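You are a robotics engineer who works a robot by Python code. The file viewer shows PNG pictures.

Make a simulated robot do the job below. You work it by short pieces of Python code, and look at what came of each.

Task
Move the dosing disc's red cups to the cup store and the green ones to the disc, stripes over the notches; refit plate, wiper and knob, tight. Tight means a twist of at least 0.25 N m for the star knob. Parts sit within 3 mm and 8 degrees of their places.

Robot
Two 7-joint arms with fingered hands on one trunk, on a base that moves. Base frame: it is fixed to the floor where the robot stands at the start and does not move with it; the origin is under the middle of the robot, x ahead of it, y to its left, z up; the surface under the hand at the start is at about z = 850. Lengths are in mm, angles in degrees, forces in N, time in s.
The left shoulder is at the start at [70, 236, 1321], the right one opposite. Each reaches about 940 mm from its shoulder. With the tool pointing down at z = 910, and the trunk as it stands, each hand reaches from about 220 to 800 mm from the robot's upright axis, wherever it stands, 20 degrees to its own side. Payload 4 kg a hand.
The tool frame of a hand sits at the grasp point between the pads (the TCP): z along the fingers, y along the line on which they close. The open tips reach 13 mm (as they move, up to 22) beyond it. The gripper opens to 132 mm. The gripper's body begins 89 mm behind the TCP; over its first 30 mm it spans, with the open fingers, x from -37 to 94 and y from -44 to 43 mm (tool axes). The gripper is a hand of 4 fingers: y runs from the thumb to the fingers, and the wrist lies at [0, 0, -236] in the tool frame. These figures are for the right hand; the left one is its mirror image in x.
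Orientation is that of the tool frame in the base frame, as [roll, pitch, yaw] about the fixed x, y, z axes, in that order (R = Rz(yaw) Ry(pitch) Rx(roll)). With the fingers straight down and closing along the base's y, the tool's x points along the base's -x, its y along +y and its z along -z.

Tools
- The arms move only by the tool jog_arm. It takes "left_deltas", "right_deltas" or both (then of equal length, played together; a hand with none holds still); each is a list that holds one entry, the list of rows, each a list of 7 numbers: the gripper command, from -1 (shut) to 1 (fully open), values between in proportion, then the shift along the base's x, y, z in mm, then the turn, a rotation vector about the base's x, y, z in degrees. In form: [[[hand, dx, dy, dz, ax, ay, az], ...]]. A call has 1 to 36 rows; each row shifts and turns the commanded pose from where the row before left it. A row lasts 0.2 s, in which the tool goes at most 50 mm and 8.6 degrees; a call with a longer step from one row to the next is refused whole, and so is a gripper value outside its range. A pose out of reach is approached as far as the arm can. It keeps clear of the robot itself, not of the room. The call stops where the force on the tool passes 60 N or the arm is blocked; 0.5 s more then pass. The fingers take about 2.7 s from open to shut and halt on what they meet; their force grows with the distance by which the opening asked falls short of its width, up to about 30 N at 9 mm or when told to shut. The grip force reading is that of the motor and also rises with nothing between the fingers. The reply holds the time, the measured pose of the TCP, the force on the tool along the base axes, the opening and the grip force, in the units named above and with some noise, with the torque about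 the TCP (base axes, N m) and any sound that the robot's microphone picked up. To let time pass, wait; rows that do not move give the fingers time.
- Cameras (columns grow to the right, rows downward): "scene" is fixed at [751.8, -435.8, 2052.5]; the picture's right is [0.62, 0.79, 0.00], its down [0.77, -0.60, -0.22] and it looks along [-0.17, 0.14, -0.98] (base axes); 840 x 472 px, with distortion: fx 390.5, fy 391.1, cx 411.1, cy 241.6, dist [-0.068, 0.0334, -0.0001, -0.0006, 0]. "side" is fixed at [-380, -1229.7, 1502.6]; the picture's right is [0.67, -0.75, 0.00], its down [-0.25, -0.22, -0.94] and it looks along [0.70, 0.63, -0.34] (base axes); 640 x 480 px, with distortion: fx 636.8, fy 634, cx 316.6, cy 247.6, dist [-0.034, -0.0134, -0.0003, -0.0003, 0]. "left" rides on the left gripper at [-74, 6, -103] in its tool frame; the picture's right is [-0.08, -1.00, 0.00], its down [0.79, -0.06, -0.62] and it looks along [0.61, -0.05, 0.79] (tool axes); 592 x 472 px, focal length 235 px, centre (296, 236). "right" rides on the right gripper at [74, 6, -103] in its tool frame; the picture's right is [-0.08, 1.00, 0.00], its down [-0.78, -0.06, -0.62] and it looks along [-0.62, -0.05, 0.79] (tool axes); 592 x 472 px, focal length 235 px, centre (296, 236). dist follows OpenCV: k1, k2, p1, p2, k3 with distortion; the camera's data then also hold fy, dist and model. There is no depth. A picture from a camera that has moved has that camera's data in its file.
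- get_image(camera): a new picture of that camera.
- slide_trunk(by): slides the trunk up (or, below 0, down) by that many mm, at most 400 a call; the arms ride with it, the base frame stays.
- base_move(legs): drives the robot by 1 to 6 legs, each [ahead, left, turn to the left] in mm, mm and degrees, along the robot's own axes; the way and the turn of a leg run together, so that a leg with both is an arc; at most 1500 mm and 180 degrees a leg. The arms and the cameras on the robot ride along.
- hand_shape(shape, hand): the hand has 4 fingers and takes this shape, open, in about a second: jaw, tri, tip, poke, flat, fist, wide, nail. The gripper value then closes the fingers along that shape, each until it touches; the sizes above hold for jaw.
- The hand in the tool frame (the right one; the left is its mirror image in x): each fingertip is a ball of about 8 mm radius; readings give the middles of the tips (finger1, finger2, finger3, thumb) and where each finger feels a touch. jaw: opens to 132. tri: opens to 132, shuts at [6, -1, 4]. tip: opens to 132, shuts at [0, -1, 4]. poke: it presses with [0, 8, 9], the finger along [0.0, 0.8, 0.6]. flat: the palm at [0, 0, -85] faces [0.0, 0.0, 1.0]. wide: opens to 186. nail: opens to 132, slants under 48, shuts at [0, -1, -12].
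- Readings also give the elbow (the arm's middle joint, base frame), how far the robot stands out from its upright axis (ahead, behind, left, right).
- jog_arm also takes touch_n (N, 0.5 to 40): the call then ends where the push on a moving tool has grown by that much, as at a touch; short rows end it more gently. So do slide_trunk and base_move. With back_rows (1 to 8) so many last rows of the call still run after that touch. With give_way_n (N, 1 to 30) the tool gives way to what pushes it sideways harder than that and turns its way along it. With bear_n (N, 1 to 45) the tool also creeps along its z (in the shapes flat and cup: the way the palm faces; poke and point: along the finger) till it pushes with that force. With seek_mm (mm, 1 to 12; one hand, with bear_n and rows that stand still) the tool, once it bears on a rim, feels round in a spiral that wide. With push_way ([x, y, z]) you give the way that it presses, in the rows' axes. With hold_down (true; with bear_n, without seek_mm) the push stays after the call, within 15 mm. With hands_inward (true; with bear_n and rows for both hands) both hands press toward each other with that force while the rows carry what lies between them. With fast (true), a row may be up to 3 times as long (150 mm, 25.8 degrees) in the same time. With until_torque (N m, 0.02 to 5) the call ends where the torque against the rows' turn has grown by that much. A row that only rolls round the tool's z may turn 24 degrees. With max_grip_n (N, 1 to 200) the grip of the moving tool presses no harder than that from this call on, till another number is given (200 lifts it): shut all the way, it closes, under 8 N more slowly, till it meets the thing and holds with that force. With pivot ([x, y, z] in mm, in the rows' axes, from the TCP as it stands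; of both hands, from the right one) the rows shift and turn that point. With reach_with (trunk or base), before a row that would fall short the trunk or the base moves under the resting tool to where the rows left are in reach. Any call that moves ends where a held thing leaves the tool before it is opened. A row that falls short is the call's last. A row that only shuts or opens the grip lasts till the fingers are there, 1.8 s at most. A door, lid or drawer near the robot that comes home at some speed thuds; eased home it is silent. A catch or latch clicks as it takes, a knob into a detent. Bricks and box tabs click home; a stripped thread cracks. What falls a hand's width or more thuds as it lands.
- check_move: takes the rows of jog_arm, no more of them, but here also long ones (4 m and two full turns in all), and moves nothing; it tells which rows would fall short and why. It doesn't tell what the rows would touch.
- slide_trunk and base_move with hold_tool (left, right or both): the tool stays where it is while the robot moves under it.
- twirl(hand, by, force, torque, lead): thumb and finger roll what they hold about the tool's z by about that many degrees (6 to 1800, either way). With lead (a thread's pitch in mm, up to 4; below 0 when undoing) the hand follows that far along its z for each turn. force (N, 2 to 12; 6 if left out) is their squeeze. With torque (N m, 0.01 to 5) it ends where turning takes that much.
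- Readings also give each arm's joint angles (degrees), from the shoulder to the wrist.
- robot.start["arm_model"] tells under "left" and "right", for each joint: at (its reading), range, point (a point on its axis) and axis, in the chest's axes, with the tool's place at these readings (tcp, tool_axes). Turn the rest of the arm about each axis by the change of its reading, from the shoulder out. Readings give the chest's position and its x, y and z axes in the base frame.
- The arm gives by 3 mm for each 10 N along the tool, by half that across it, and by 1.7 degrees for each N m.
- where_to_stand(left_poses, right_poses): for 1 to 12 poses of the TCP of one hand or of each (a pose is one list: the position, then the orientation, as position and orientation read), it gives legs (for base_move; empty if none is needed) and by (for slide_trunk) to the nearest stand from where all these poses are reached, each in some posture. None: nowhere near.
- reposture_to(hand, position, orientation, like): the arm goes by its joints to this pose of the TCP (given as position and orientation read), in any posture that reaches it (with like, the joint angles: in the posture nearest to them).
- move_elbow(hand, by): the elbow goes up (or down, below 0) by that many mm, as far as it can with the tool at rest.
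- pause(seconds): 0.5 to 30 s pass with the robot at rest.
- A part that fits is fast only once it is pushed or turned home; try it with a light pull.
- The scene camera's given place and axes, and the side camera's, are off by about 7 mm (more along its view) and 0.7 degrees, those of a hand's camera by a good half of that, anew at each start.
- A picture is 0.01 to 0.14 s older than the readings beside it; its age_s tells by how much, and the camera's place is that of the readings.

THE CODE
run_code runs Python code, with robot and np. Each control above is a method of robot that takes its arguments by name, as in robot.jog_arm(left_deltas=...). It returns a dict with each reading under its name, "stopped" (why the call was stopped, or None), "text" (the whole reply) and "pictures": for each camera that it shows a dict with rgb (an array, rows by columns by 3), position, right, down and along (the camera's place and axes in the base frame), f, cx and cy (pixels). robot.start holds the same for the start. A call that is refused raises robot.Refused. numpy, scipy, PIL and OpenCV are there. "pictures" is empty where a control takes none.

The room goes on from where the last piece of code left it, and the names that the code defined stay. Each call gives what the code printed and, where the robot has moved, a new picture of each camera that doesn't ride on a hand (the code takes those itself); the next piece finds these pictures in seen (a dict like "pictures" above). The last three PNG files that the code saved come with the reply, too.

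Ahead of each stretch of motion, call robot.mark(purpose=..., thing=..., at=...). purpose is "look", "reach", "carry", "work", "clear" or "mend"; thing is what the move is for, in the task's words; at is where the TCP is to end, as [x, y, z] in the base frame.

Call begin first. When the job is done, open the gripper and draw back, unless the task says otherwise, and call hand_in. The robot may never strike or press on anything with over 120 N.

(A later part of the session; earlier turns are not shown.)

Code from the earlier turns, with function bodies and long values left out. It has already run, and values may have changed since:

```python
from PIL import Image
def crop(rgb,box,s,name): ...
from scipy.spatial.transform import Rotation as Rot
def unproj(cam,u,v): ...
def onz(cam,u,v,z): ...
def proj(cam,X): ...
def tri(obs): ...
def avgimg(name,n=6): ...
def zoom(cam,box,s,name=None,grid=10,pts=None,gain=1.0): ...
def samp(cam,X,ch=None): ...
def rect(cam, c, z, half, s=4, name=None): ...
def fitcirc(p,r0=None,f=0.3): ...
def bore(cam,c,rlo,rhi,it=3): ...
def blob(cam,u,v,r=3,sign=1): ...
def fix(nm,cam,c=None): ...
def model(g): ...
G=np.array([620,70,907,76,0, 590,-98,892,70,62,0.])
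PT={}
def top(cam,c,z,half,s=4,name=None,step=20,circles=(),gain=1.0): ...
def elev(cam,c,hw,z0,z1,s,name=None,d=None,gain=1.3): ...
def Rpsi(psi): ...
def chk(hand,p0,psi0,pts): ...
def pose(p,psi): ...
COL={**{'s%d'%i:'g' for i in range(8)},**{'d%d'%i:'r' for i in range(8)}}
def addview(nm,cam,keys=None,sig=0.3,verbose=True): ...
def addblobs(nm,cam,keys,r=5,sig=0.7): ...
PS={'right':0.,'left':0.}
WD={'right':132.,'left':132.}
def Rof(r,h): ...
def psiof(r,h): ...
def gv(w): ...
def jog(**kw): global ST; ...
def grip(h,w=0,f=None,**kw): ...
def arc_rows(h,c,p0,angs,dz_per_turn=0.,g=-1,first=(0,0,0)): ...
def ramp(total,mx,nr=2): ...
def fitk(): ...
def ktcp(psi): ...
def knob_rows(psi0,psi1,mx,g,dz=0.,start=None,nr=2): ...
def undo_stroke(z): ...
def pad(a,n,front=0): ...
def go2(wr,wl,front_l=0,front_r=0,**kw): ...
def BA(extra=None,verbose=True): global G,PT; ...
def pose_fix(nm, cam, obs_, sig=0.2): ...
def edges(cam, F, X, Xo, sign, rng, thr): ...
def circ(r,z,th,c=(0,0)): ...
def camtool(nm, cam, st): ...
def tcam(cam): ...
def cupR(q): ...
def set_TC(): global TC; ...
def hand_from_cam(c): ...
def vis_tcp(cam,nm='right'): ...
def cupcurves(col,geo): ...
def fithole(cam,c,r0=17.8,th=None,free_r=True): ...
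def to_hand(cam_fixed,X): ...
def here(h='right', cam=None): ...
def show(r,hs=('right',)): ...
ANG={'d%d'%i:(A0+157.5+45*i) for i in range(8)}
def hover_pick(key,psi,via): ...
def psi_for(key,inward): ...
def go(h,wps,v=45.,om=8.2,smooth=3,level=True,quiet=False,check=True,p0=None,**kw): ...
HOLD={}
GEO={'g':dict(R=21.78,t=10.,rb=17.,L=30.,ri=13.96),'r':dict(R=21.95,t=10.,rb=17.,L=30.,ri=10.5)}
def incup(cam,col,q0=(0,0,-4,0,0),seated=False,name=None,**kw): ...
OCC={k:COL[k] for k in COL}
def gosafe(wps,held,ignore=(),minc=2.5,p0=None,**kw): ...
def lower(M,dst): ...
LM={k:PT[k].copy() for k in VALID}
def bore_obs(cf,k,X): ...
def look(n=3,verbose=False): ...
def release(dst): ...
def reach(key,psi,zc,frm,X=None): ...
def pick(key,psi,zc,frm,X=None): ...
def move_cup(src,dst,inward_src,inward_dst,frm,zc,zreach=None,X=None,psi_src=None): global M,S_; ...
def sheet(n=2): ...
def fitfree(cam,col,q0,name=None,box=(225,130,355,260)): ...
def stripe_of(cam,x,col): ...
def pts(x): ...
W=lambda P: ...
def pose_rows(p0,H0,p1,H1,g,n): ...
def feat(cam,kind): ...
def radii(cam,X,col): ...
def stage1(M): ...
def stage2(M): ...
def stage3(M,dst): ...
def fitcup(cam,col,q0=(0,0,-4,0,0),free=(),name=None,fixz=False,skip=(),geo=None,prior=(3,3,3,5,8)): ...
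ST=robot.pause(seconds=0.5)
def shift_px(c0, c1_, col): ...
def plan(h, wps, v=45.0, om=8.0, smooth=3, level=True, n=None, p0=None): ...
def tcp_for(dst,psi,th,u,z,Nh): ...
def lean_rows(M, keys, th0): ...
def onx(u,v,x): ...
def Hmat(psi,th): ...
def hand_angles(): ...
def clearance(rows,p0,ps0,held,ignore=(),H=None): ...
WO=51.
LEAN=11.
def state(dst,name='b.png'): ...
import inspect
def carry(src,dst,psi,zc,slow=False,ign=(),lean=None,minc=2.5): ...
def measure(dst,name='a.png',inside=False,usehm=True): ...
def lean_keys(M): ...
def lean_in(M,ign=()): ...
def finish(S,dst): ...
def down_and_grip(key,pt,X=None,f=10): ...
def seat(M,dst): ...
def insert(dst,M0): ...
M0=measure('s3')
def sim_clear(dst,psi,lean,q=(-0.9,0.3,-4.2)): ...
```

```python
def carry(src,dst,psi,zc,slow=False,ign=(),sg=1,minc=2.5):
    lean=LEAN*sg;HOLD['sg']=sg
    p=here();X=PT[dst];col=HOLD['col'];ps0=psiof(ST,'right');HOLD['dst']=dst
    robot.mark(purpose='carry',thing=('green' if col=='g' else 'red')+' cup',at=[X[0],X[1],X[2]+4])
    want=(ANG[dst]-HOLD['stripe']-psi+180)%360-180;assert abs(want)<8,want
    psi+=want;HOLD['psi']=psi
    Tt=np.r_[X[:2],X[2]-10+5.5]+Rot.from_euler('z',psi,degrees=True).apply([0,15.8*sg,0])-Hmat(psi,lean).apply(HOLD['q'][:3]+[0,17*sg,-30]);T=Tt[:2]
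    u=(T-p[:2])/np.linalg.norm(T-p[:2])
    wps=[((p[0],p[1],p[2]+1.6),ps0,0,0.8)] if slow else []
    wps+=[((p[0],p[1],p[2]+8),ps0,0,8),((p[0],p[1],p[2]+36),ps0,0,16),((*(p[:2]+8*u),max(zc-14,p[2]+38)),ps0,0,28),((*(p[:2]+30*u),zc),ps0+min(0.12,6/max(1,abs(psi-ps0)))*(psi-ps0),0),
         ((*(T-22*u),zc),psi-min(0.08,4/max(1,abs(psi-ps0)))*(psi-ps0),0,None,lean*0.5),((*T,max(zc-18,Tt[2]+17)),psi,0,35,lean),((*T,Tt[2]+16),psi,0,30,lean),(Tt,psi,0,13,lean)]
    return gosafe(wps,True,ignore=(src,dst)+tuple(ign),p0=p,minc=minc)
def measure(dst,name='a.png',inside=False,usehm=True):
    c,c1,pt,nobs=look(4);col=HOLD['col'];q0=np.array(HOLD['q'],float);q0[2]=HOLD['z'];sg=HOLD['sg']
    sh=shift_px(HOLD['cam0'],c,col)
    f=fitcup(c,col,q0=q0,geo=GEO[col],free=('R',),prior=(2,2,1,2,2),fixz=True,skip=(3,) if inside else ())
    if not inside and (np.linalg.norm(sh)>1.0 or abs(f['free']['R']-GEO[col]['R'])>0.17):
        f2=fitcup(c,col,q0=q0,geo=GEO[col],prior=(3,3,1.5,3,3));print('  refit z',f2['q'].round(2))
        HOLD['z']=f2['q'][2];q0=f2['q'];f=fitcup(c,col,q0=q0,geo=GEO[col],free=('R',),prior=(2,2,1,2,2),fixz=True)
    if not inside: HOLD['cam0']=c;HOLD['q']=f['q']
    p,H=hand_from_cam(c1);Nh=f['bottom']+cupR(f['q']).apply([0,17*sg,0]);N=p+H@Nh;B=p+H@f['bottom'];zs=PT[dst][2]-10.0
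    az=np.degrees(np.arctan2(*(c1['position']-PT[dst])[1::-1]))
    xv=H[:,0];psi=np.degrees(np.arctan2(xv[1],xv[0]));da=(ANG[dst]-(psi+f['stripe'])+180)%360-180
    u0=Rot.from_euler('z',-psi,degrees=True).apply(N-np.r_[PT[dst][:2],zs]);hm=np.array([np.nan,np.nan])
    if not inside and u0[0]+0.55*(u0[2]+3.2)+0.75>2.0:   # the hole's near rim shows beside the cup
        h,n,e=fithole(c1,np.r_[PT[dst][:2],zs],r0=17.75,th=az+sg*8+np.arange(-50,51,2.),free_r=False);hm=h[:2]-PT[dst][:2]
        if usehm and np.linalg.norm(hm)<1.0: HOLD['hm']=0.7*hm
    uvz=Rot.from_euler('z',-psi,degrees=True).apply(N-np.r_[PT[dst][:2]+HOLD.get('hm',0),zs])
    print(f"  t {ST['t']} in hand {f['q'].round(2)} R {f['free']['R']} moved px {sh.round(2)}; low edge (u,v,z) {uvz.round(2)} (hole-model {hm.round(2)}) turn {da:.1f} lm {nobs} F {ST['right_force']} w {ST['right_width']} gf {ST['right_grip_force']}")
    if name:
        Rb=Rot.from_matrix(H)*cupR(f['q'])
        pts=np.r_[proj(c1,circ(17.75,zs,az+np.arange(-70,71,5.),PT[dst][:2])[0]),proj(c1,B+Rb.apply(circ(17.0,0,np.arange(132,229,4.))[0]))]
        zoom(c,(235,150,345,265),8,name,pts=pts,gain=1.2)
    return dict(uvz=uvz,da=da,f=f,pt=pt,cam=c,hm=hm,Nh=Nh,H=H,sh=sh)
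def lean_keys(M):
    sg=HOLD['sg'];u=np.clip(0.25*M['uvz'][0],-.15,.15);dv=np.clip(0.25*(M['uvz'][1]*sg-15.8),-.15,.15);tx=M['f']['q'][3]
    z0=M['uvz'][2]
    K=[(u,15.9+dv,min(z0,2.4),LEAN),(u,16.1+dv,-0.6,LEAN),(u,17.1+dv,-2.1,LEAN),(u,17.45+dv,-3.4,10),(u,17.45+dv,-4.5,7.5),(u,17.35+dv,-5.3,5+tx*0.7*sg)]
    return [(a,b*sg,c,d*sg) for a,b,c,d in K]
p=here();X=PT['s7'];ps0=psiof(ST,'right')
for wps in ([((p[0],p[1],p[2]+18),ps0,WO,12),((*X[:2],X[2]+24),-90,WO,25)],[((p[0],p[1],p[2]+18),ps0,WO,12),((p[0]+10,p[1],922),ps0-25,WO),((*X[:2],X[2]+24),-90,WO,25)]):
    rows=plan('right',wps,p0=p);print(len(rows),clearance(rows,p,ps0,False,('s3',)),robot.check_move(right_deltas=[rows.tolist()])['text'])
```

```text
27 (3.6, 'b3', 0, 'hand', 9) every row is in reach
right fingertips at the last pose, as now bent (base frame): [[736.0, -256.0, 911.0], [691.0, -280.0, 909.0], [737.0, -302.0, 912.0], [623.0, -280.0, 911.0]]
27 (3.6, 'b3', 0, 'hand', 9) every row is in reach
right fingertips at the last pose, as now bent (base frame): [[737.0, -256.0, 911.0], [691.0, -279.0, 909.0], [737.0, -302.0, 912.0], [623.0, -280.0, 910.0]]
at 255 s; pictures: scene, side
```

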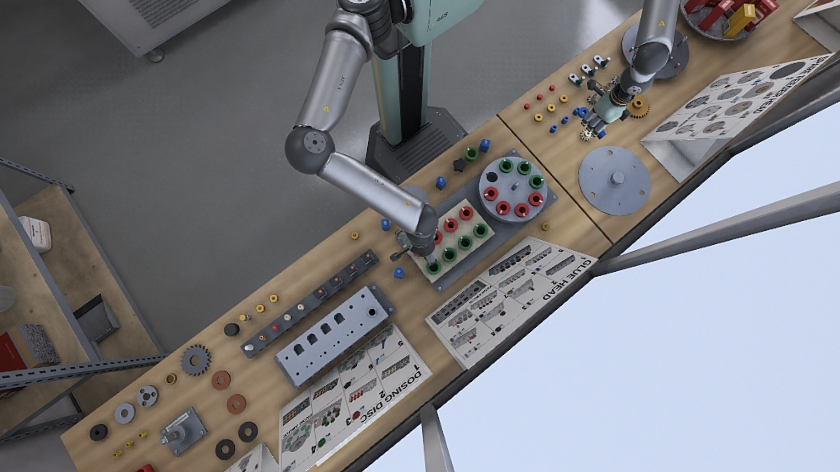

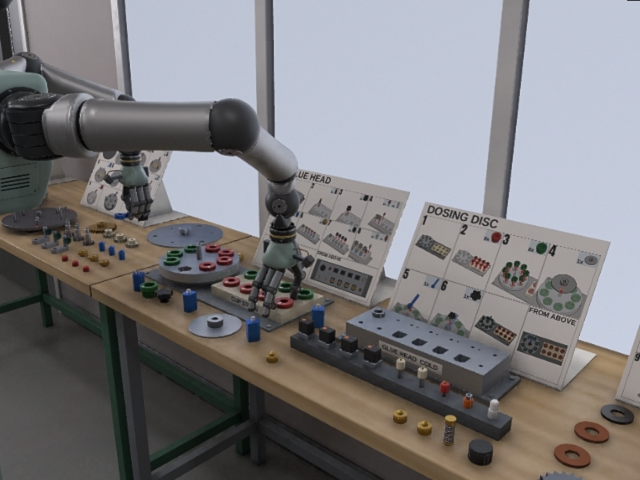

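```python
pick('s7',-90,None,'s3')
Image.fromarray(HOLD['cam0']['rgb']).save('b.png')
```

```text
rows 27 clearance (3.6, 'b3', 0, 'hand', 9)
t=260.8 right p=[656.1, -279.8, 913.9] psi=-89.6 tilt=(0.4,-0.1) F=[-1.1, 0.7, 0.1] T=[0.0, 0.01, -0.03] w=51.9 gf=0.1 touch=None
    s2 sits at [ 0.56 -0.45]
    s3 sits at [ 0.43 -0.28]
  hover: off by [-0.03 -0.06 -0.42] 2
Traceback (most recent call last):
  File "code93", line 1, in <module>
    pick('s7',-90,None,'s3')
    ~~~~^^^^^^^^^^^^^^^^^^^^
  File "code54", line 46, in pick
    down_and_grip(key,pt,X);OCC[key]=None
    ~~~~~~~~~~~~~^^^^^^^^^^
  File "code85", line 8, in down_and_grip
    c,c1,p1,nobs=look();e=p1-T;Fz=r['right_force'][2];print('  at grip: off by',e.round(2),nobs,'F',r['right_force'],(r['stopped'] or '')[:18],r['right_touch'])
                                                                                                                                               ~^^^^^^^^^^^^^^^
KeyError: 'right_touch'
at 262 s; pictures: scene, side
```

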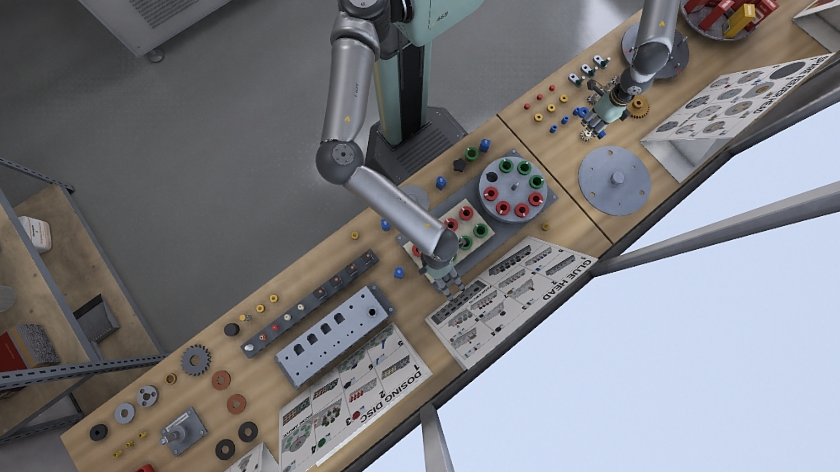

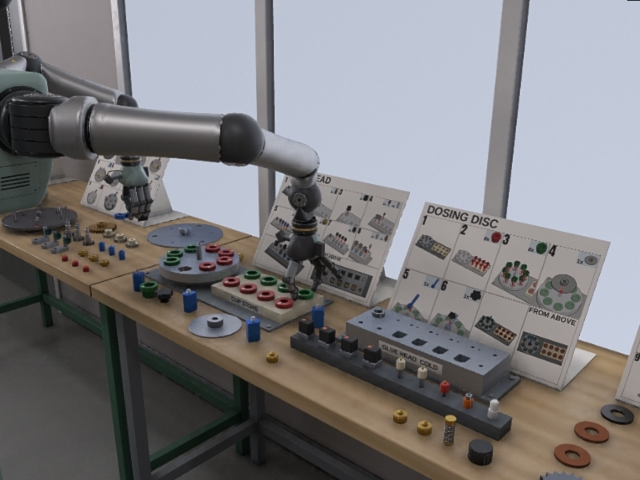

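```python
def down_and_grip(key,pt,X=None,f=10,skipdown=False):
    X=PT[key] if X is None else X;ps=psiof(ST,'right');ey=np.array([-np.sin(np.radians(ps)),np.cos(np.radians(ps))])
    T=np.r_[X[:2]+0.4*ey,X[2]+3.3];r=ST
    if not skipdown:
        d=0.75*(T[:2]-pt[:2]);dz=T[2]-pt[2]
        n=int(np.ceil((-dz-3)/5.))
        rows=[[gv(WO),*(d/2 if i<2 else (0,0)),(dz+3)/n,0,0,0] for i in range(n)]+[[gv(WO),0,0,-3,0,0,0]]
        r=jog(right=rows,touch_n=6.0)
    c,c1,p1,nobs=look();e=p1-T;Fz=r['right_force'][2];tc=r.get('right_touch') or []
    print('  at grip: off by',e.round(2),nobs,'F',r['right_force'],(r['stopped'] or '')[:18],tc)
    assert e[2]<2.6 and np.linalg.norm(e[:2])<3.2,'not down'
    ex=hand_from_cam(c1)[1][:,0];lat=e[:2]@ex[:2];rows=[]
    touching=any(t is not None for t in tc)
    dzz=0.
    if not touching and e[2]>0.8: dzz=-(e[2]-0.3)
    if Fz>3.5 and not r['stopped']: dzz=0.3*(Fz-2)
    if abs(lat)>1.3 or dzz: rows=[[gv(WO),*(-0.6*e[:2]),dzz,0,0,0]]
    r=jog(right=rows+[[-1,0,0,0,0,0,0]],max_grip_n=f);show(r);WD['right']=0
    if r['right_grip_force']<3:
        r=jog(right=[[-1,0,0,1.0,0,0,0],[-1,0,0,0,0,0,0]]);show(r)
    assert 36<r['right_width']<44 and r['right_grip_force']>3,'odd grip'
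    c,c1,p1,nobs=look(4);HOLD['z']=X[2]-p1[2];HOLD.pop('hm',None);HOLD['cam0']=c
    f=incup(c,HOLD['col'],q0=(0,0,HOLD['z'],0,0),seated=True,free=('R',),fixz=True,prior=(3,3,1,1,1));HOLD['q']=f['q'];HOLD['stripe']=f['stripe']
    tc=r.get('right_touch') or [];HOLD['slow']=any(t is not None and t[2]>10 for t in tc)
    print('  in hand',f['q'].round(2),round(f['stripe'],1),'slow',HOLD['slow'])
    return c
down_and_grip('s7',None,skipdown=True);OCC['s7']=None
Image.fromarray(HOLD['cam0']['rgb']).save('b.png')
```

```text
at grip: off by [0.12 0.06 1.01] 2 F [0.4, -0.2, -0.4]  []
t=263.4 right p=[656.6, -280.2, 894.4] psi=-89.5 tilt=(0.1,-0.1) F=[-0.7, 0.4, 4.1] T=[0.01, 0.13, -0.03] w=41.6 gf=7.0 touch=[None, [-0.1, 23.2, 6.1], None, [0.4, -31.0, 10.7]]
  in hand [-0.05 -0.17 -4.02 -0.16 -0.69] 271.1 slow True
at 263 s; pictures: scene, side, b.png
```

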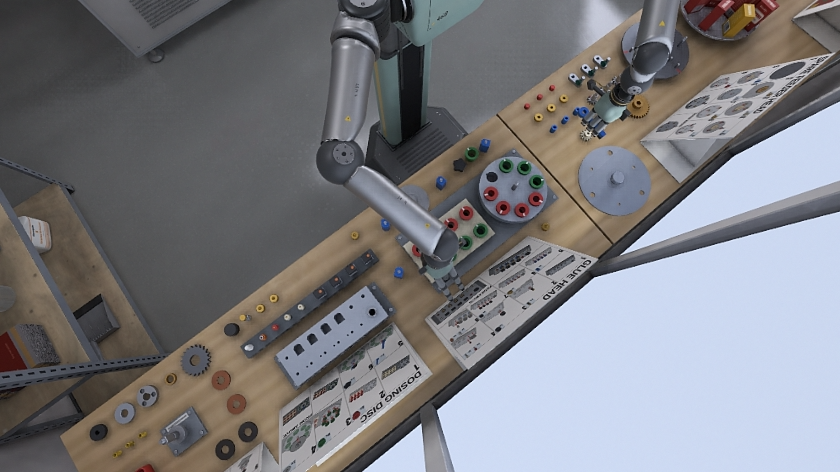

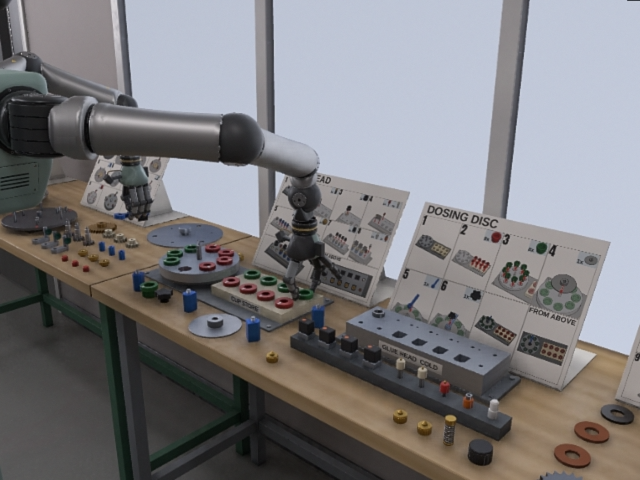

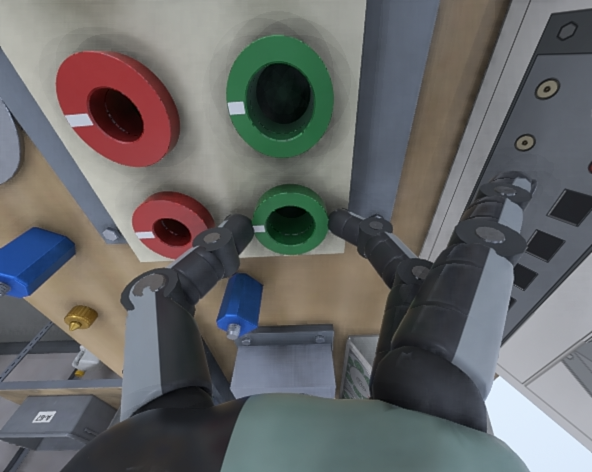

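```python
r=carry('s7','d1',psi_for('d1',True),985,slow=HOLD['slow'],sg=-1)
M0=measure('d1')
Image.fromarray(M0['cam']['rgb']).save('b.png')
```

```text
rows 18 clearance (8.0, 's3', 0, 'hand', 3)
t=268.0 right p=[543.3, 42.0, 936.7] psi=-69.5 tilt=(10.1,4.2) F=[-0.5, -0.5, -0.3] T=[0.01, 0.02, 0.01] w=39.5 gf=9.9 touch=[None, [-0.8, 22.0, 5.3], None, [1.1, -21.4, 4.0]]
  refit z [ 0.14  0.37 -3.78 -0.76  0.1 ]
  t 268.0 in hand [ 0.14  0.37 -3.78 -0.77  0.1 ] R 21.81 moved px [1.74 0.08]; low edge (u,v,z) [  0.36 -17.23   4.17] (hole-model [-0.21  0.13]) turn 2.9 lm 4 F [-0.5, -0.5, -0.3] w 39.5 gf 9.9
at 268 s; pictures: scene, side, a.png, b.png
```

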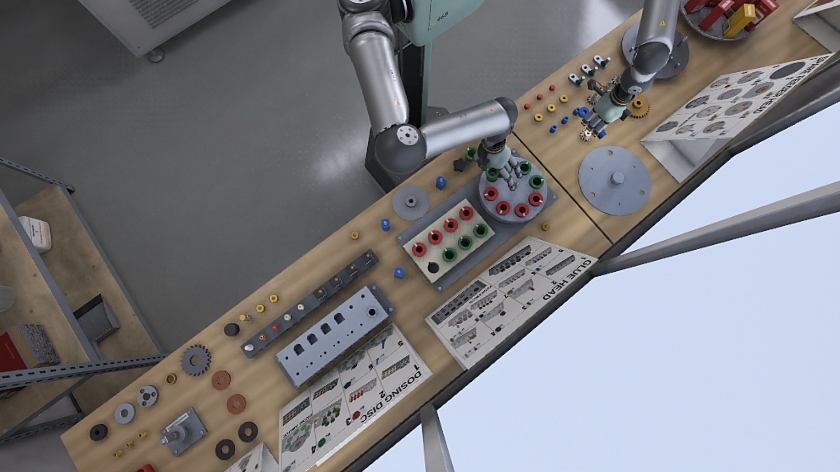

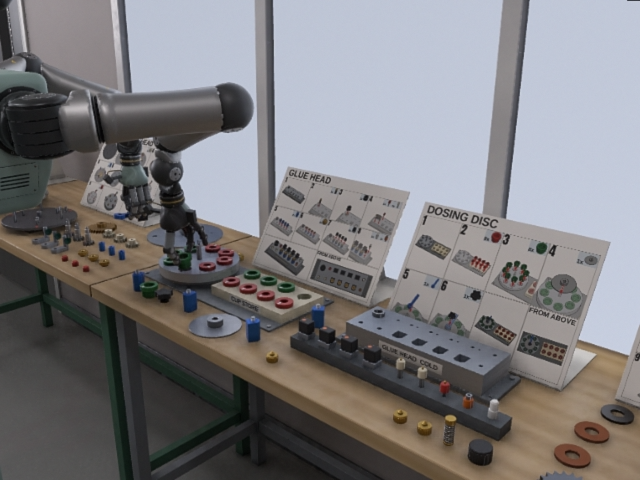

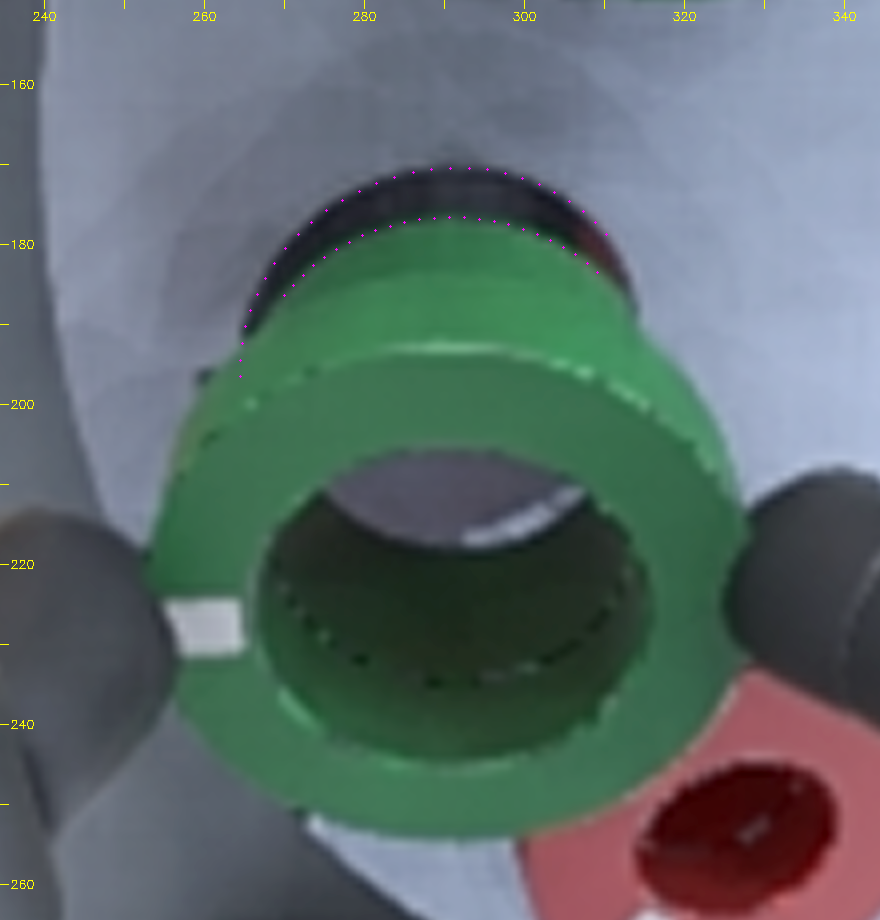

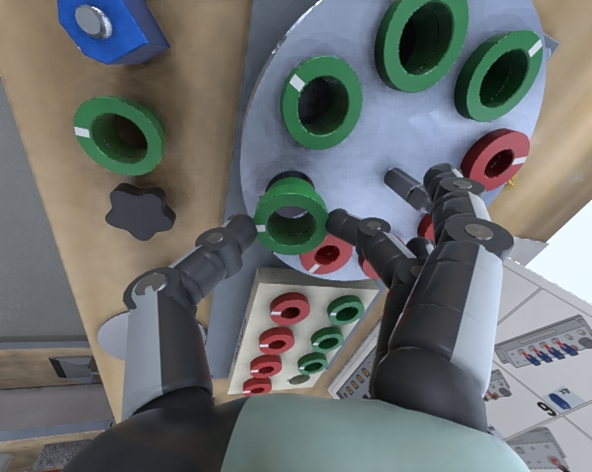

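```python
S=insert('d1',M0)
```

```text
t 269.6 in hand [ 0.32  0.4  -3.78 -0.31 -0.8 ] R 21.87 moved px [-0.25  0.37]; low edge (u,v,z) [ -0.04 -15.99  -4.03] (hole-model [nan nan]) turn 0.0 lm 4 F [-0.2, 0.2, 0.4] w 39.7 gf 10.2
t=271.8 right p=[548.4, 45.9, 910.0] psi=-66.3 tilt=(-0.1,-0.1) F=[0.4, -0.1, -0.4] T=[0.01, 0.0, 0.02] w=39.4 gf=10.1 touch=[None, [-0.8, 22.1, 5.1], None, [1.0, -22.0, 3.3]]
   >> stopped in row 7 (right hand): the force on the tool changed by as much as was asked; the commanded pose now l []
  cup top - seat [-0.52  0.17 -0.02] turn -0.3 in hand [ 0.18  0.33 -3.78 -0.03 -0.73] R 21.79 err 0.15 moved px [-0.2   0.61]
at 273 s; pictures: scene, side, a.png, b.png
```

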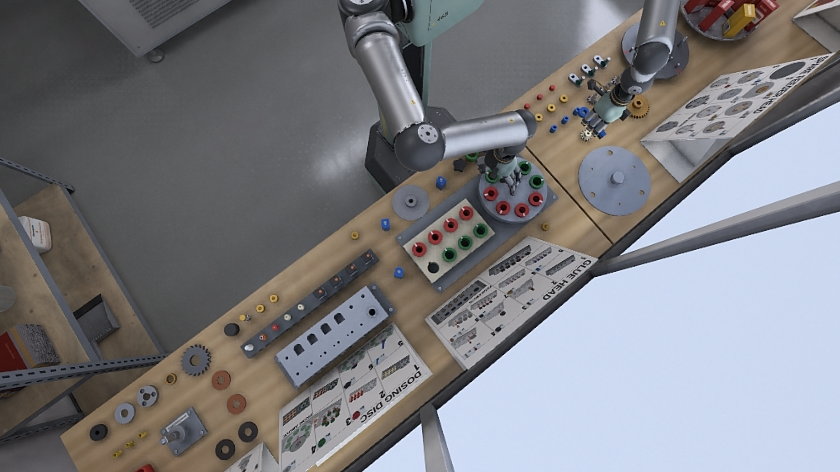

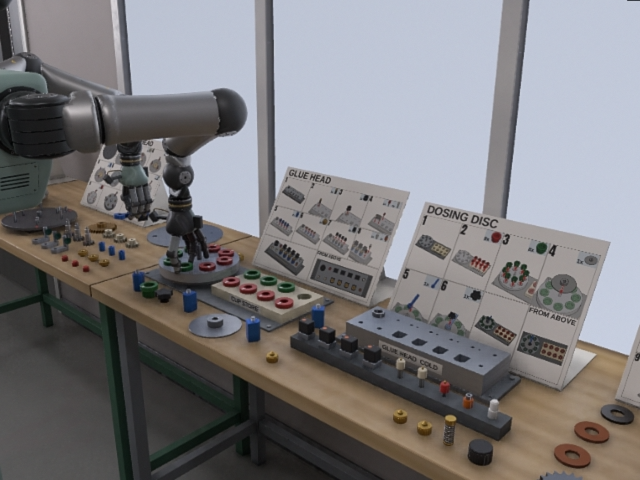

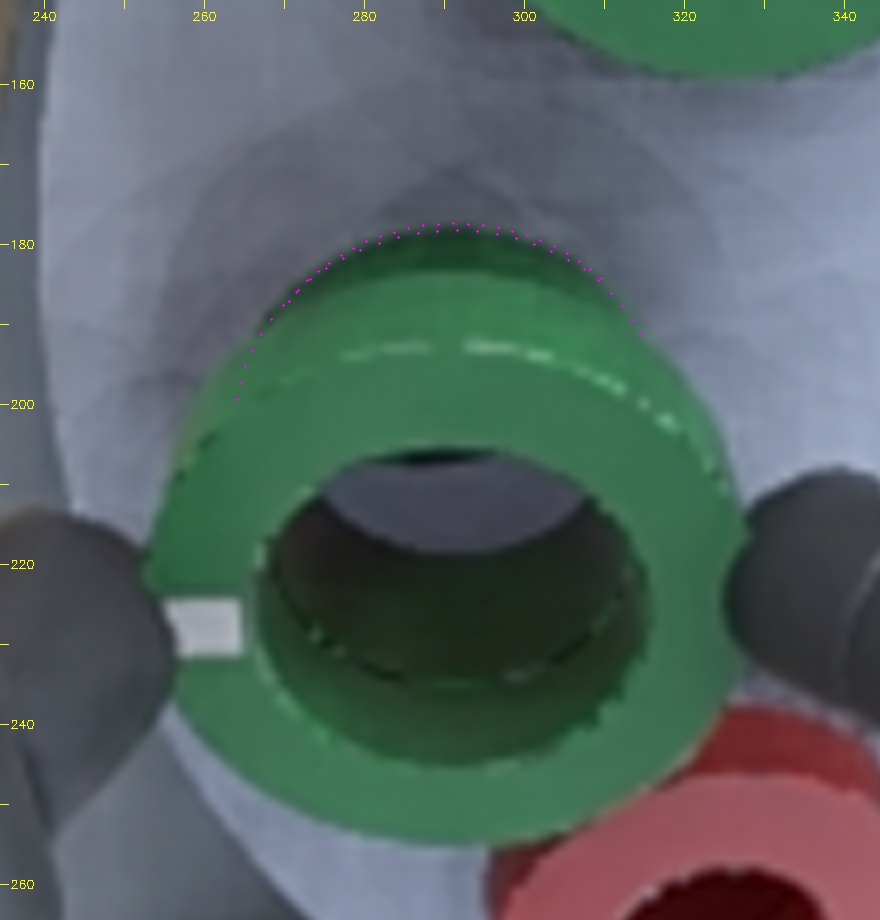

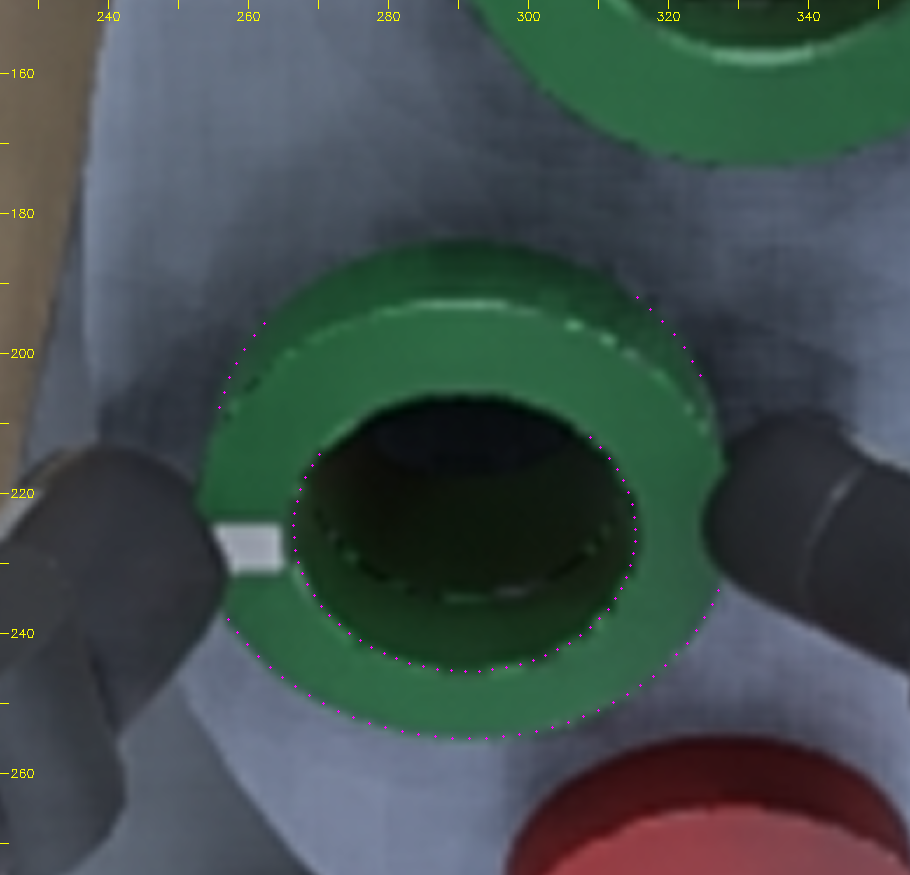

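```python
def reach(key,psi,zc,frm,X=None):
    X=PT[key] if X is None else X;col=COL.get(key,'g')
    robot.mark(purpose='reach',thing=('green' if col=='g' else 'red')+' cup',at=[X[0],X[1],X[2]+4])
    p=here();ps0=psiof(ST,'right');T=X[:2];u=(T-p[:2])/np.linalg.norm(T-p[:2])
    if zc is None:
        wps=[((p[0],p[1],p[2]+18),ps0,WO,12),((*T,X[2]+24),psi,WO,25)]
        if key[0]=='d' and frm[0]=='d':
            a0=np.arctan2(*(p[:2]-G[:2])[::-1]);a1=np.arctan2(*(T-G[:2])[::-1]);da=(a1-a0+np.pi)%(2*np.pi)-np.pi
            wps[1:1]=[((*(G[:2]+76.5*np.array([np.cos(a0+da*t),np.sin(a0+da*t)])),X[2]+24),ps0+(psi-ps0)*t,WO,25) for t in(.25,.5,.75)]
    else:
        wps=[((p[0],p[1],p[2]+20),ps0,WO,14),((*(p[:2]+5*u),zc-12),ps0,WO,28),((*(p[:2]+20*u),zc),ps0+0.1*(psi-ps0),WO),((*(T-14*u),zc),psi-0.06*(psi-ps0),WO),((*T,zc-12),psi,WO,30),((*T,X[2]+24),psi,WO,20)]
    r=gosafe(wps,False,ignore=(frm,),p0=p,minc=2.0)
    c,c1,pt,nobs=look();print('  hover: off by',(pt-np.r_[X[:2],X[2]+24]).round(2),nobs)
    if key in LM or key=='spare':
        OCC.setdefault(key,'g');b=bore_obs(c1,key,X);assert b is not None,'cup not seen';X=b
    HOLD['X']=X
    return pt,X
pick('d2',psi_for('d2',True),None,'d1')
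Image.fromarray(HOLD['cam0']['rgb']).save('c.png')
r=carry('d2','s7',-90,985,slow=HOLD['slow'],sg=-1)
M0=measure('s7')
Image.fromarray(M0['cam']['rgb']).save('b.png')
```

```text
rows 9 clearance (3.9, 'stud', 0, 'hand', 2)
t=275.4 right p=[590.0, 3.4, 929.4] psi=-22.9 tilt=(-0.3,-0.1) F=[-0.4, 0.4, -0.3] T=[0.0, 0.0, 0.05] w=51.5 gf=0.1 touch=None
    d1 sits at [-0.41  0.1 ]
  hover: off by [-0.34 -0.56  0.34] 3
  at grip: off by [-0.02 -0.12  0.73] 2 F [-0.4, 0.2, 1.0]  [None, [-1.2, 34.2, 14.7], None, None]
t=278.2 right p=[589.4, 5.2, 910.0] psi=-23.0 tilt=(-0.3,0.0) F=[-0.4, -0.5, 1.3] T=[0.04, 0.0, 0.01] w=40.5 gf=9.9 touch=[None, [0.4, 23.2, 6.5], None, [-0.2, -22.7, 2.4]]
   >>  ['right_mean force: [0.06, -0.13, 1.48]']
  in hand [ 0.32  0.75 -3.8  -0.54 -0.13] 271.7 slow False
  rows 17 clearance (4.5, 'disc', 0, 'hand', 0)
t=282.8 right p=[650.9, -278.4, 920.9] psi=-91.9 tilt=(10.9,-0.6) F=[-0.6, -0.1, 0.1] T=[-0.01, 0.0, 0.01] w=40.0 gf=9.8 touch=[None, [0.1, 22.4, 5.4], None, [-0.1, -20.2, 2.6]]
  refit z [-0.07  0.77 -3.45 -1.1   0.18]
  t 282.8 in hand [-0.07  0.78 -3.45 -1.1   0.17] R 21.89 moved px [-1.4 -0.3]; low edge (u,v,z) [ -0.03 -15.11   3.6 ] (hole-model [-0.11  0.24]) turn 0.1 lm 3 F [-0.6, -0.1, 0.1] w 40.0 gf 9.8
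at 283 s; pictures: scene, side, c.png, a.png, b.png
```

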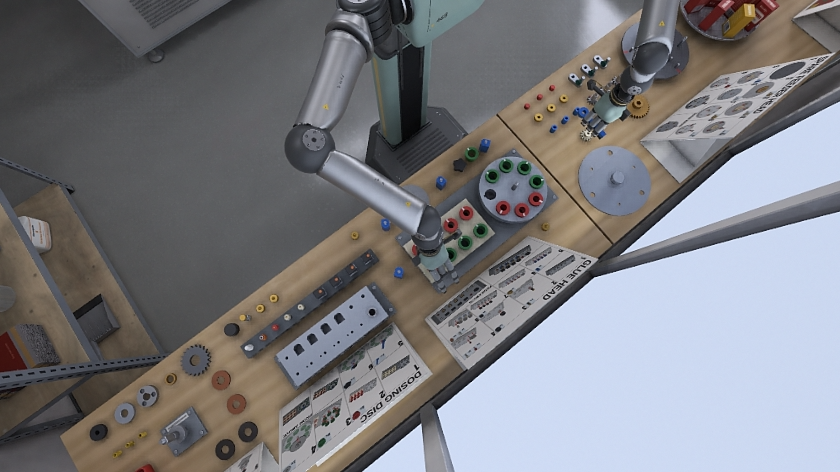

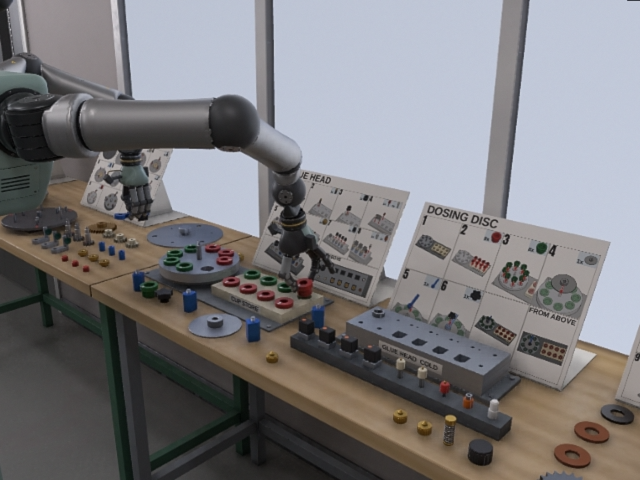

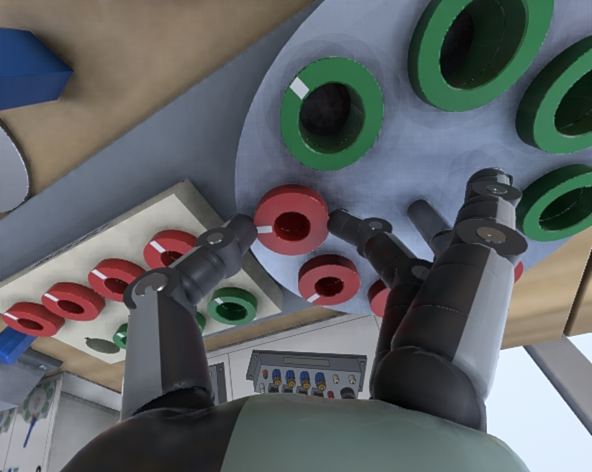

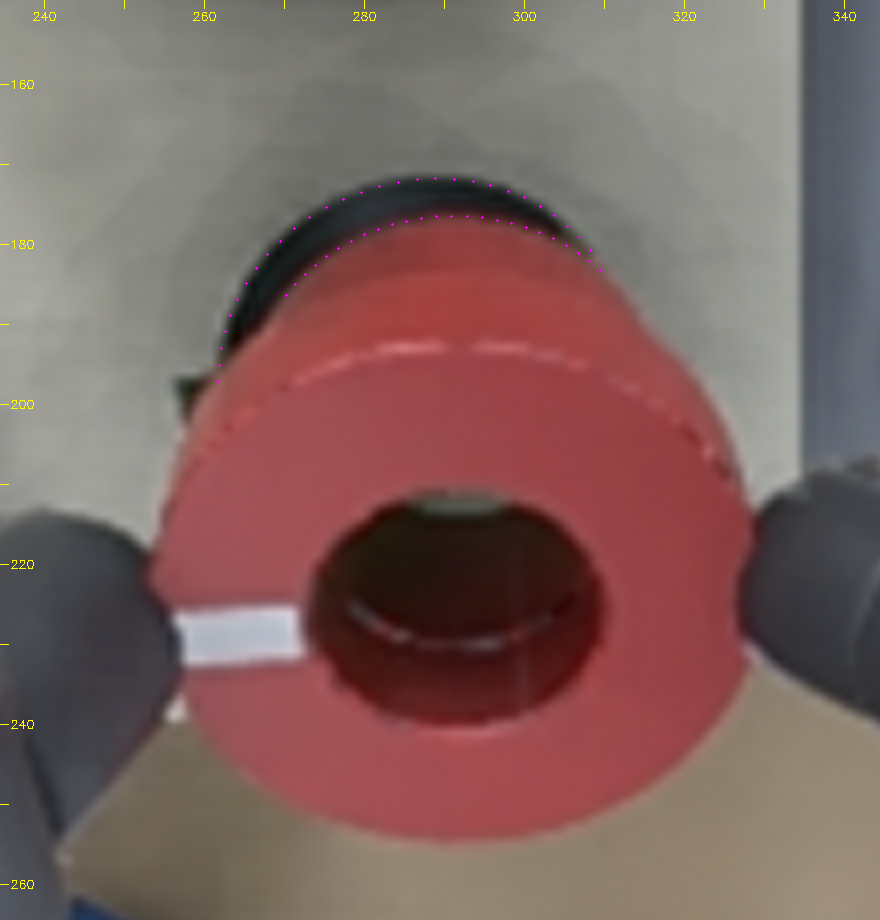

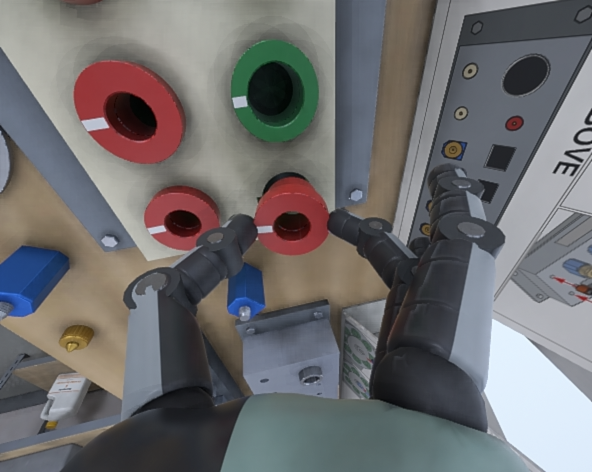

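```python
S=insert('s7',M0)
pick('s6',-90,None,'s7')
r=carry('s6','d2',psi_for('d2',True),985,slow=HOLD['slow'],sg=-1)
M0=measure('d2')
Image.fromarray(M0['cam']['rgb']).save('c.png')
```

```text
t 284.5 in hand [-0.04  0.78 -3.45 -0.91 -0.05] R 21.8 moved px [0.01 0.14]; low edge (u,v,z) [ -0.16 -16.43  -3.43] (hole-model [nan nan]) turn 0.1 lm 2 F [0.2, -0.6, 0.6] w 40.0 gf 10.3
t=286.9 right p=[656.1, -279.1, 894.5] psi=-91.8 tilt=(-0.0,-0.4) F=[0.5, 0.0, 1.4] T=[0.0, 0.0, 0.06] w=39.9 gf=10.2 touch=[None, [0.5, 22.4, 5.7], None, [0.8, -22.1, 5.5]]
   >> stopped in row 7 (right hand): the force on the tool changed by as much as was asked; the commanded pose now l []
  cup top - seat [0.46 0.12 0.5 ] turn 0.0 in hand [-0.03  0.68 -3.45 -0.42  0.14] R 21.76 err 0.11 moved px [-0.12  0.22]
  rows 6 clearance (1.4, 's3', 0, 'hand', 3)
Traceback (most recent call last):
  File "code98", line 2, in <module>
    pick('s6',-90,None,'s7')
    ~~~~^^^^^^^^^^^^^^^^^^^^
  File "code54", line 44, in pick
    pt,X=reach(key,psi,zc,frm,X)
         ~~~~~^^^^^^^^^^^^^^^^^^
  File "code97", line 12, in reach
    r=gosafe(wps,False,ignore=(frm,),p0=p,minc=2.0)
  File "code52", line 27, in gosafe
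    assert w[0]>=minc,w
           ^^^^^^^^^^
AssertionError: (1.4, 's3', 0, 'hand', 3)
at 288 s; pictures: scene, side, a.png, b.png
```

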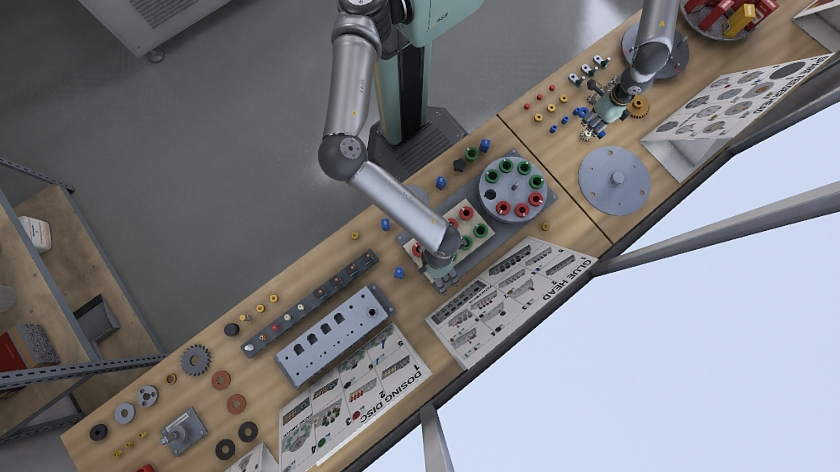

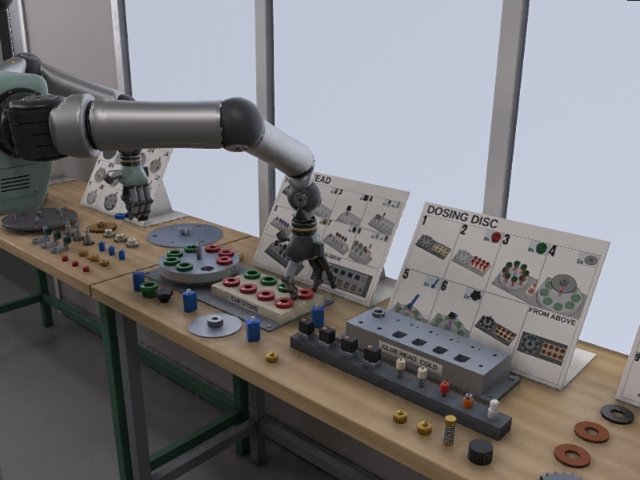

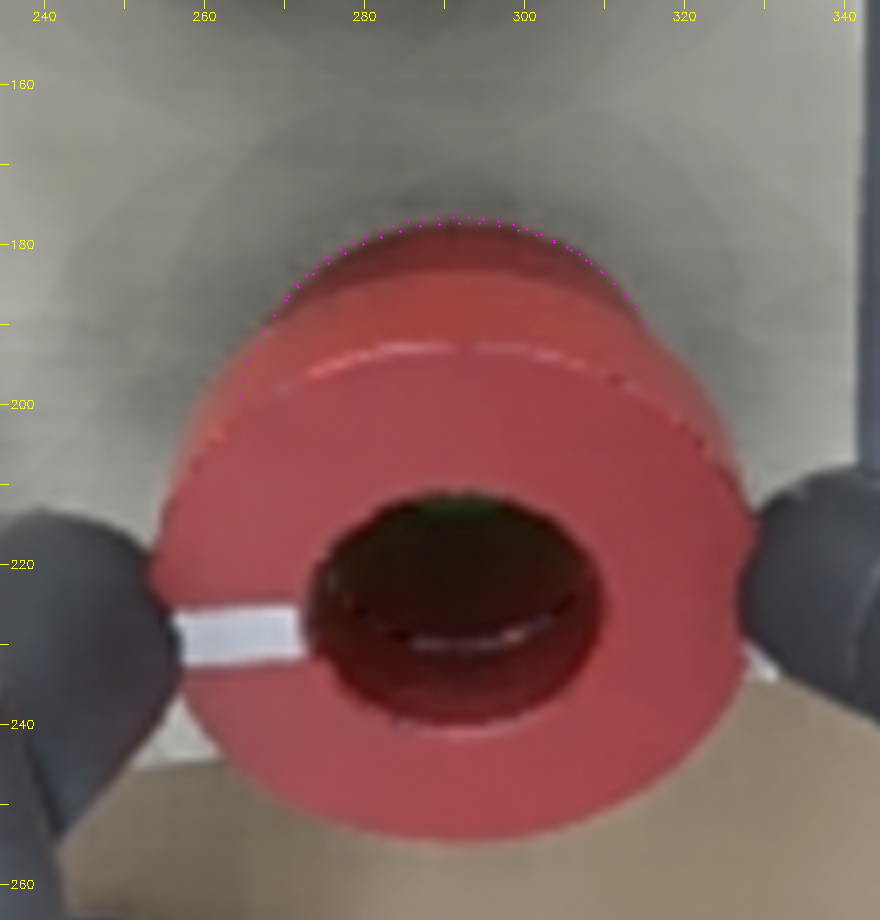

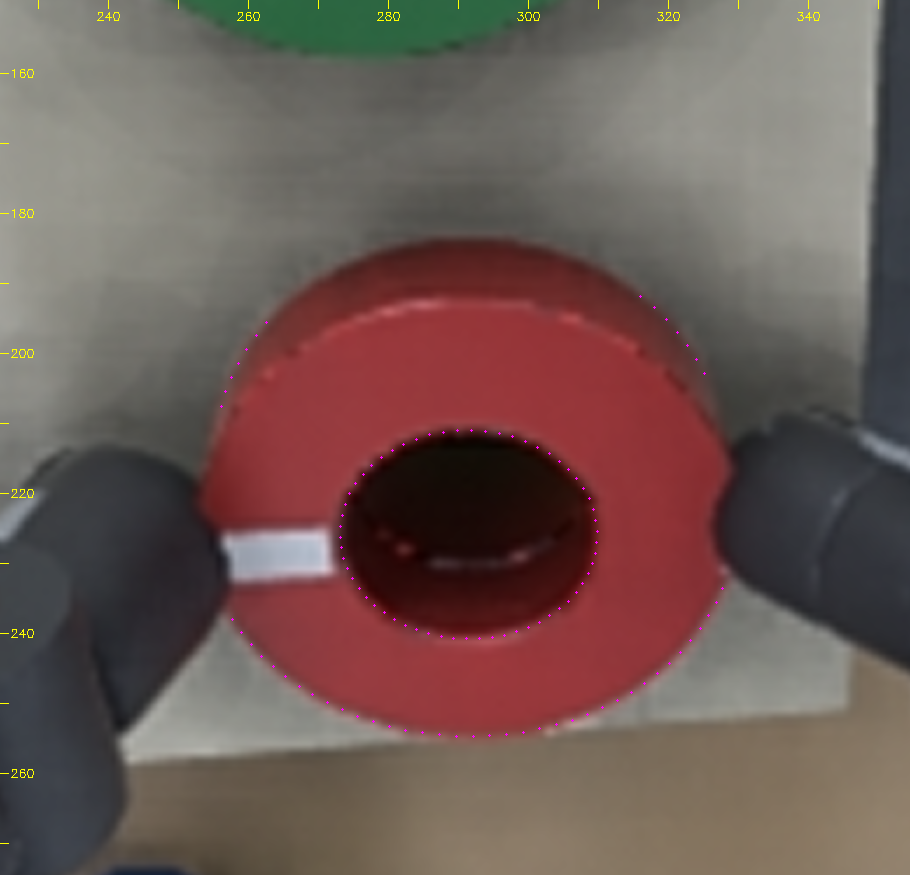

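```python
def gosafe(wps,held,ignore=(),minc=2.5,p0=None,**kw):
    p0=here() if p0 is None else p0
    pk={k:kw[k] for k in('om',) if k in kw}
    rows=plan('right',wps,p0=p0,**pk);w=clearance(rows,p0,psiof(ST,'right'),held,ignore);print('  rows',len(rows),'clearance',w)
    if w[0]<minc and w[2]<=1 and w[0]>0 and np.abs(rows[:2,1:3]).max()<1.5:
        H=Rot.from_rotvec(np.radians(rows[:2,4:7].sum(0)))*hand_angles()[2]
        w=clearance(rows[2:],p0+rows[:2,1:4].sum(0),0,held,ignore,H=H);print('  after the lift',w)
    assert w[0]>=minc,w
    return go('right',wps,p0=p0,**kw)
pick('s6',-90,None,'s7')
r=carry('s6','d2',psi_for('d2',True),985,slow=HOLD['slow'],sg=-1)
M0=measure('d2')
Image.fromarray(M0['cam']['rgb']).save('c.png')
```

```text
rows 6 clearance (1.4, 's3', 0, 'hand', 3)
Traceback (most recent call last):
  File "code99", line 10, in <module>
    pick('s6',-90,None,'s7')
    ~~~~^^^^^^^^^^^^^^^^^^^^
  File "code54", line 44, in pick
    pt,X=reach(key,psi,zc,frm,X)
         ~~~~~^^^^^^^^^^^^^^^^^^
  File "code97", line 12, in reach
    r=gosafe(wps,False,ignore=(frm,),p0=p,minc=2.0)
  File "code99", line 8, in gosafe
    assert w[0]>=minc,w
           ^^^^^^^^^^
AssertionError: (1.4, 's3', 0, 'hand', 3)
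at 288 s; pictures: none, as the robot has not moved
```

```python
p=here();X=PT['s6'];ps0=psiof(ST,'right')
for wps in ([((p[0],p[1],p[2]+18),ps0,WO,12),((*X[:2],X[2]+24),-90,WO,25)],[((p[0],p[1],p[2]+19),ps0,WO,9),((*X[:2],X[2]+24),-90,WO,25)]):
    rows=plan('right',wps,p0=p);print(p.round(1),rows.round(1),clearance(rows,p,ps0,False,('s7',)))
```

```text
[ 655.5 -279.7  894.2] [[-0.2  0.   0.   3.   0.1 -0.   0. ]
 [-0.2  0.1  3.   7.6  0.1 -0.   0.1]
 [-0.2  0.4 12.1  6.4  0.1 -0.   0.4]
 [-0.2  0.8 21.5  2.2  0.1 -0.   0.6]
 [-0.2  0.7 18.5  0.6  0.   0.   0.5]
 [-0.2  0.2  6.2  0.2  0.   0.   0.2]] (1.4, 's3', 0, 'hand', 3)
[ 655.5 -279.7  894.2] [[-0.2  0.   0.   2.1  0.1 -0.   0. ]
 [-0.2  0.   0.   6.2  0.1 -0.  -0. ]
 [-0.2  0.1  3.9  6.9  0.1 -0.   0.1]
 [-0.2  0.5 13.6  3.5  0.1 -0.   0.4]
 [-0.2  0.8 21.   0.9  0.   0.   0.6]
 [-0.2  0.6 17.1  0.2  0.   0.   0.5]
 [-0.2  0.2  5.7  0.1  0.   0.   0.2]] (1.4, 's3', 0, 'hand', 3)
at 288 s; pictures: none, as the robot has not moved
```

```python
src=inspect.getsource(reach).replace("wps=[((p[0],p[1],p[2]+18),ps0,WO,12),((*T,X[2]+24),psi,WO,25)]","wps=[((p[0],p[1],p[2]+19),ps0,WO,9),((*T,X[2]+24),psi,WO,25)]")
REACH_SRC=src;exec(src)
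pick('s6',-90,None,'s7')
r=carry('s6','d2',psi_for('d2',True),985,slow=HOLD['slow'],sg=-1)
M0=measure('d2')
Image.fromarray(M0['cam']['rgb']).save('c.png')
```

```text
rows 7 clearance (1.4, 's3', 0, 'hand', 3)
  after the lift (6.0, 's3', 0, 'hand', 3)
t=290.0 right p=[658.3, -218.1, 913.9] psi=-90.3 tilt=(0.1,-0.1) F=[0.4, -0.3, 0.4] T=[-0.03, -0.03, -0.01] w=51.7 gf=0.1 touch=None
  hover: off by [ 0.98  0.07 -1.09] 4
    s7 sits at [ 0.55 -0.37]
  at grip: off by [0.56 0.37 0.93] 2 F [0.4, -0.7, 1.4]  [None, None, None, [-0.7, -38.6, 14.6]]
t=292.3 right p=[657.2, -217.1, 893.7] psi=-89.8 tilt=(0.0,0.0) F=[-1.0, -0.6, 2.9] T=[0.0, 0.05, -0.02] w=46.2 gf=8.8 touch=[None, [5.3, 33.4, 13.9], None, [-0.1, -28.1, 10.4]]
   >>  ['right_mean force: [-0.17, -0.09, 1.76]']
Traceback (most recent call last):
  File "code101", line 3, in <module>
    pick('s6',-90,None,'s7')
    ~~~~^^^^^^^^^^^^^^^^^^^^
  File "code54", line 46, in pick
    down_and_grip(key,pt,X);OCC[key]=None
    ~~~~~~~~~~~~~^^^^^^^^^^
  File "code94", line 21, in down_and_grip
    assert 36<r['right_width']<44 and r['right_grip_force']>3,'odd grip'
           ^^^^^^^^^^^^^^^^^^^^^^^^^^^^^^^^^^^^^^^^^^^^^^^^^^
AssertionError: odd grip
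at 292 s; pictures: scene, side
```

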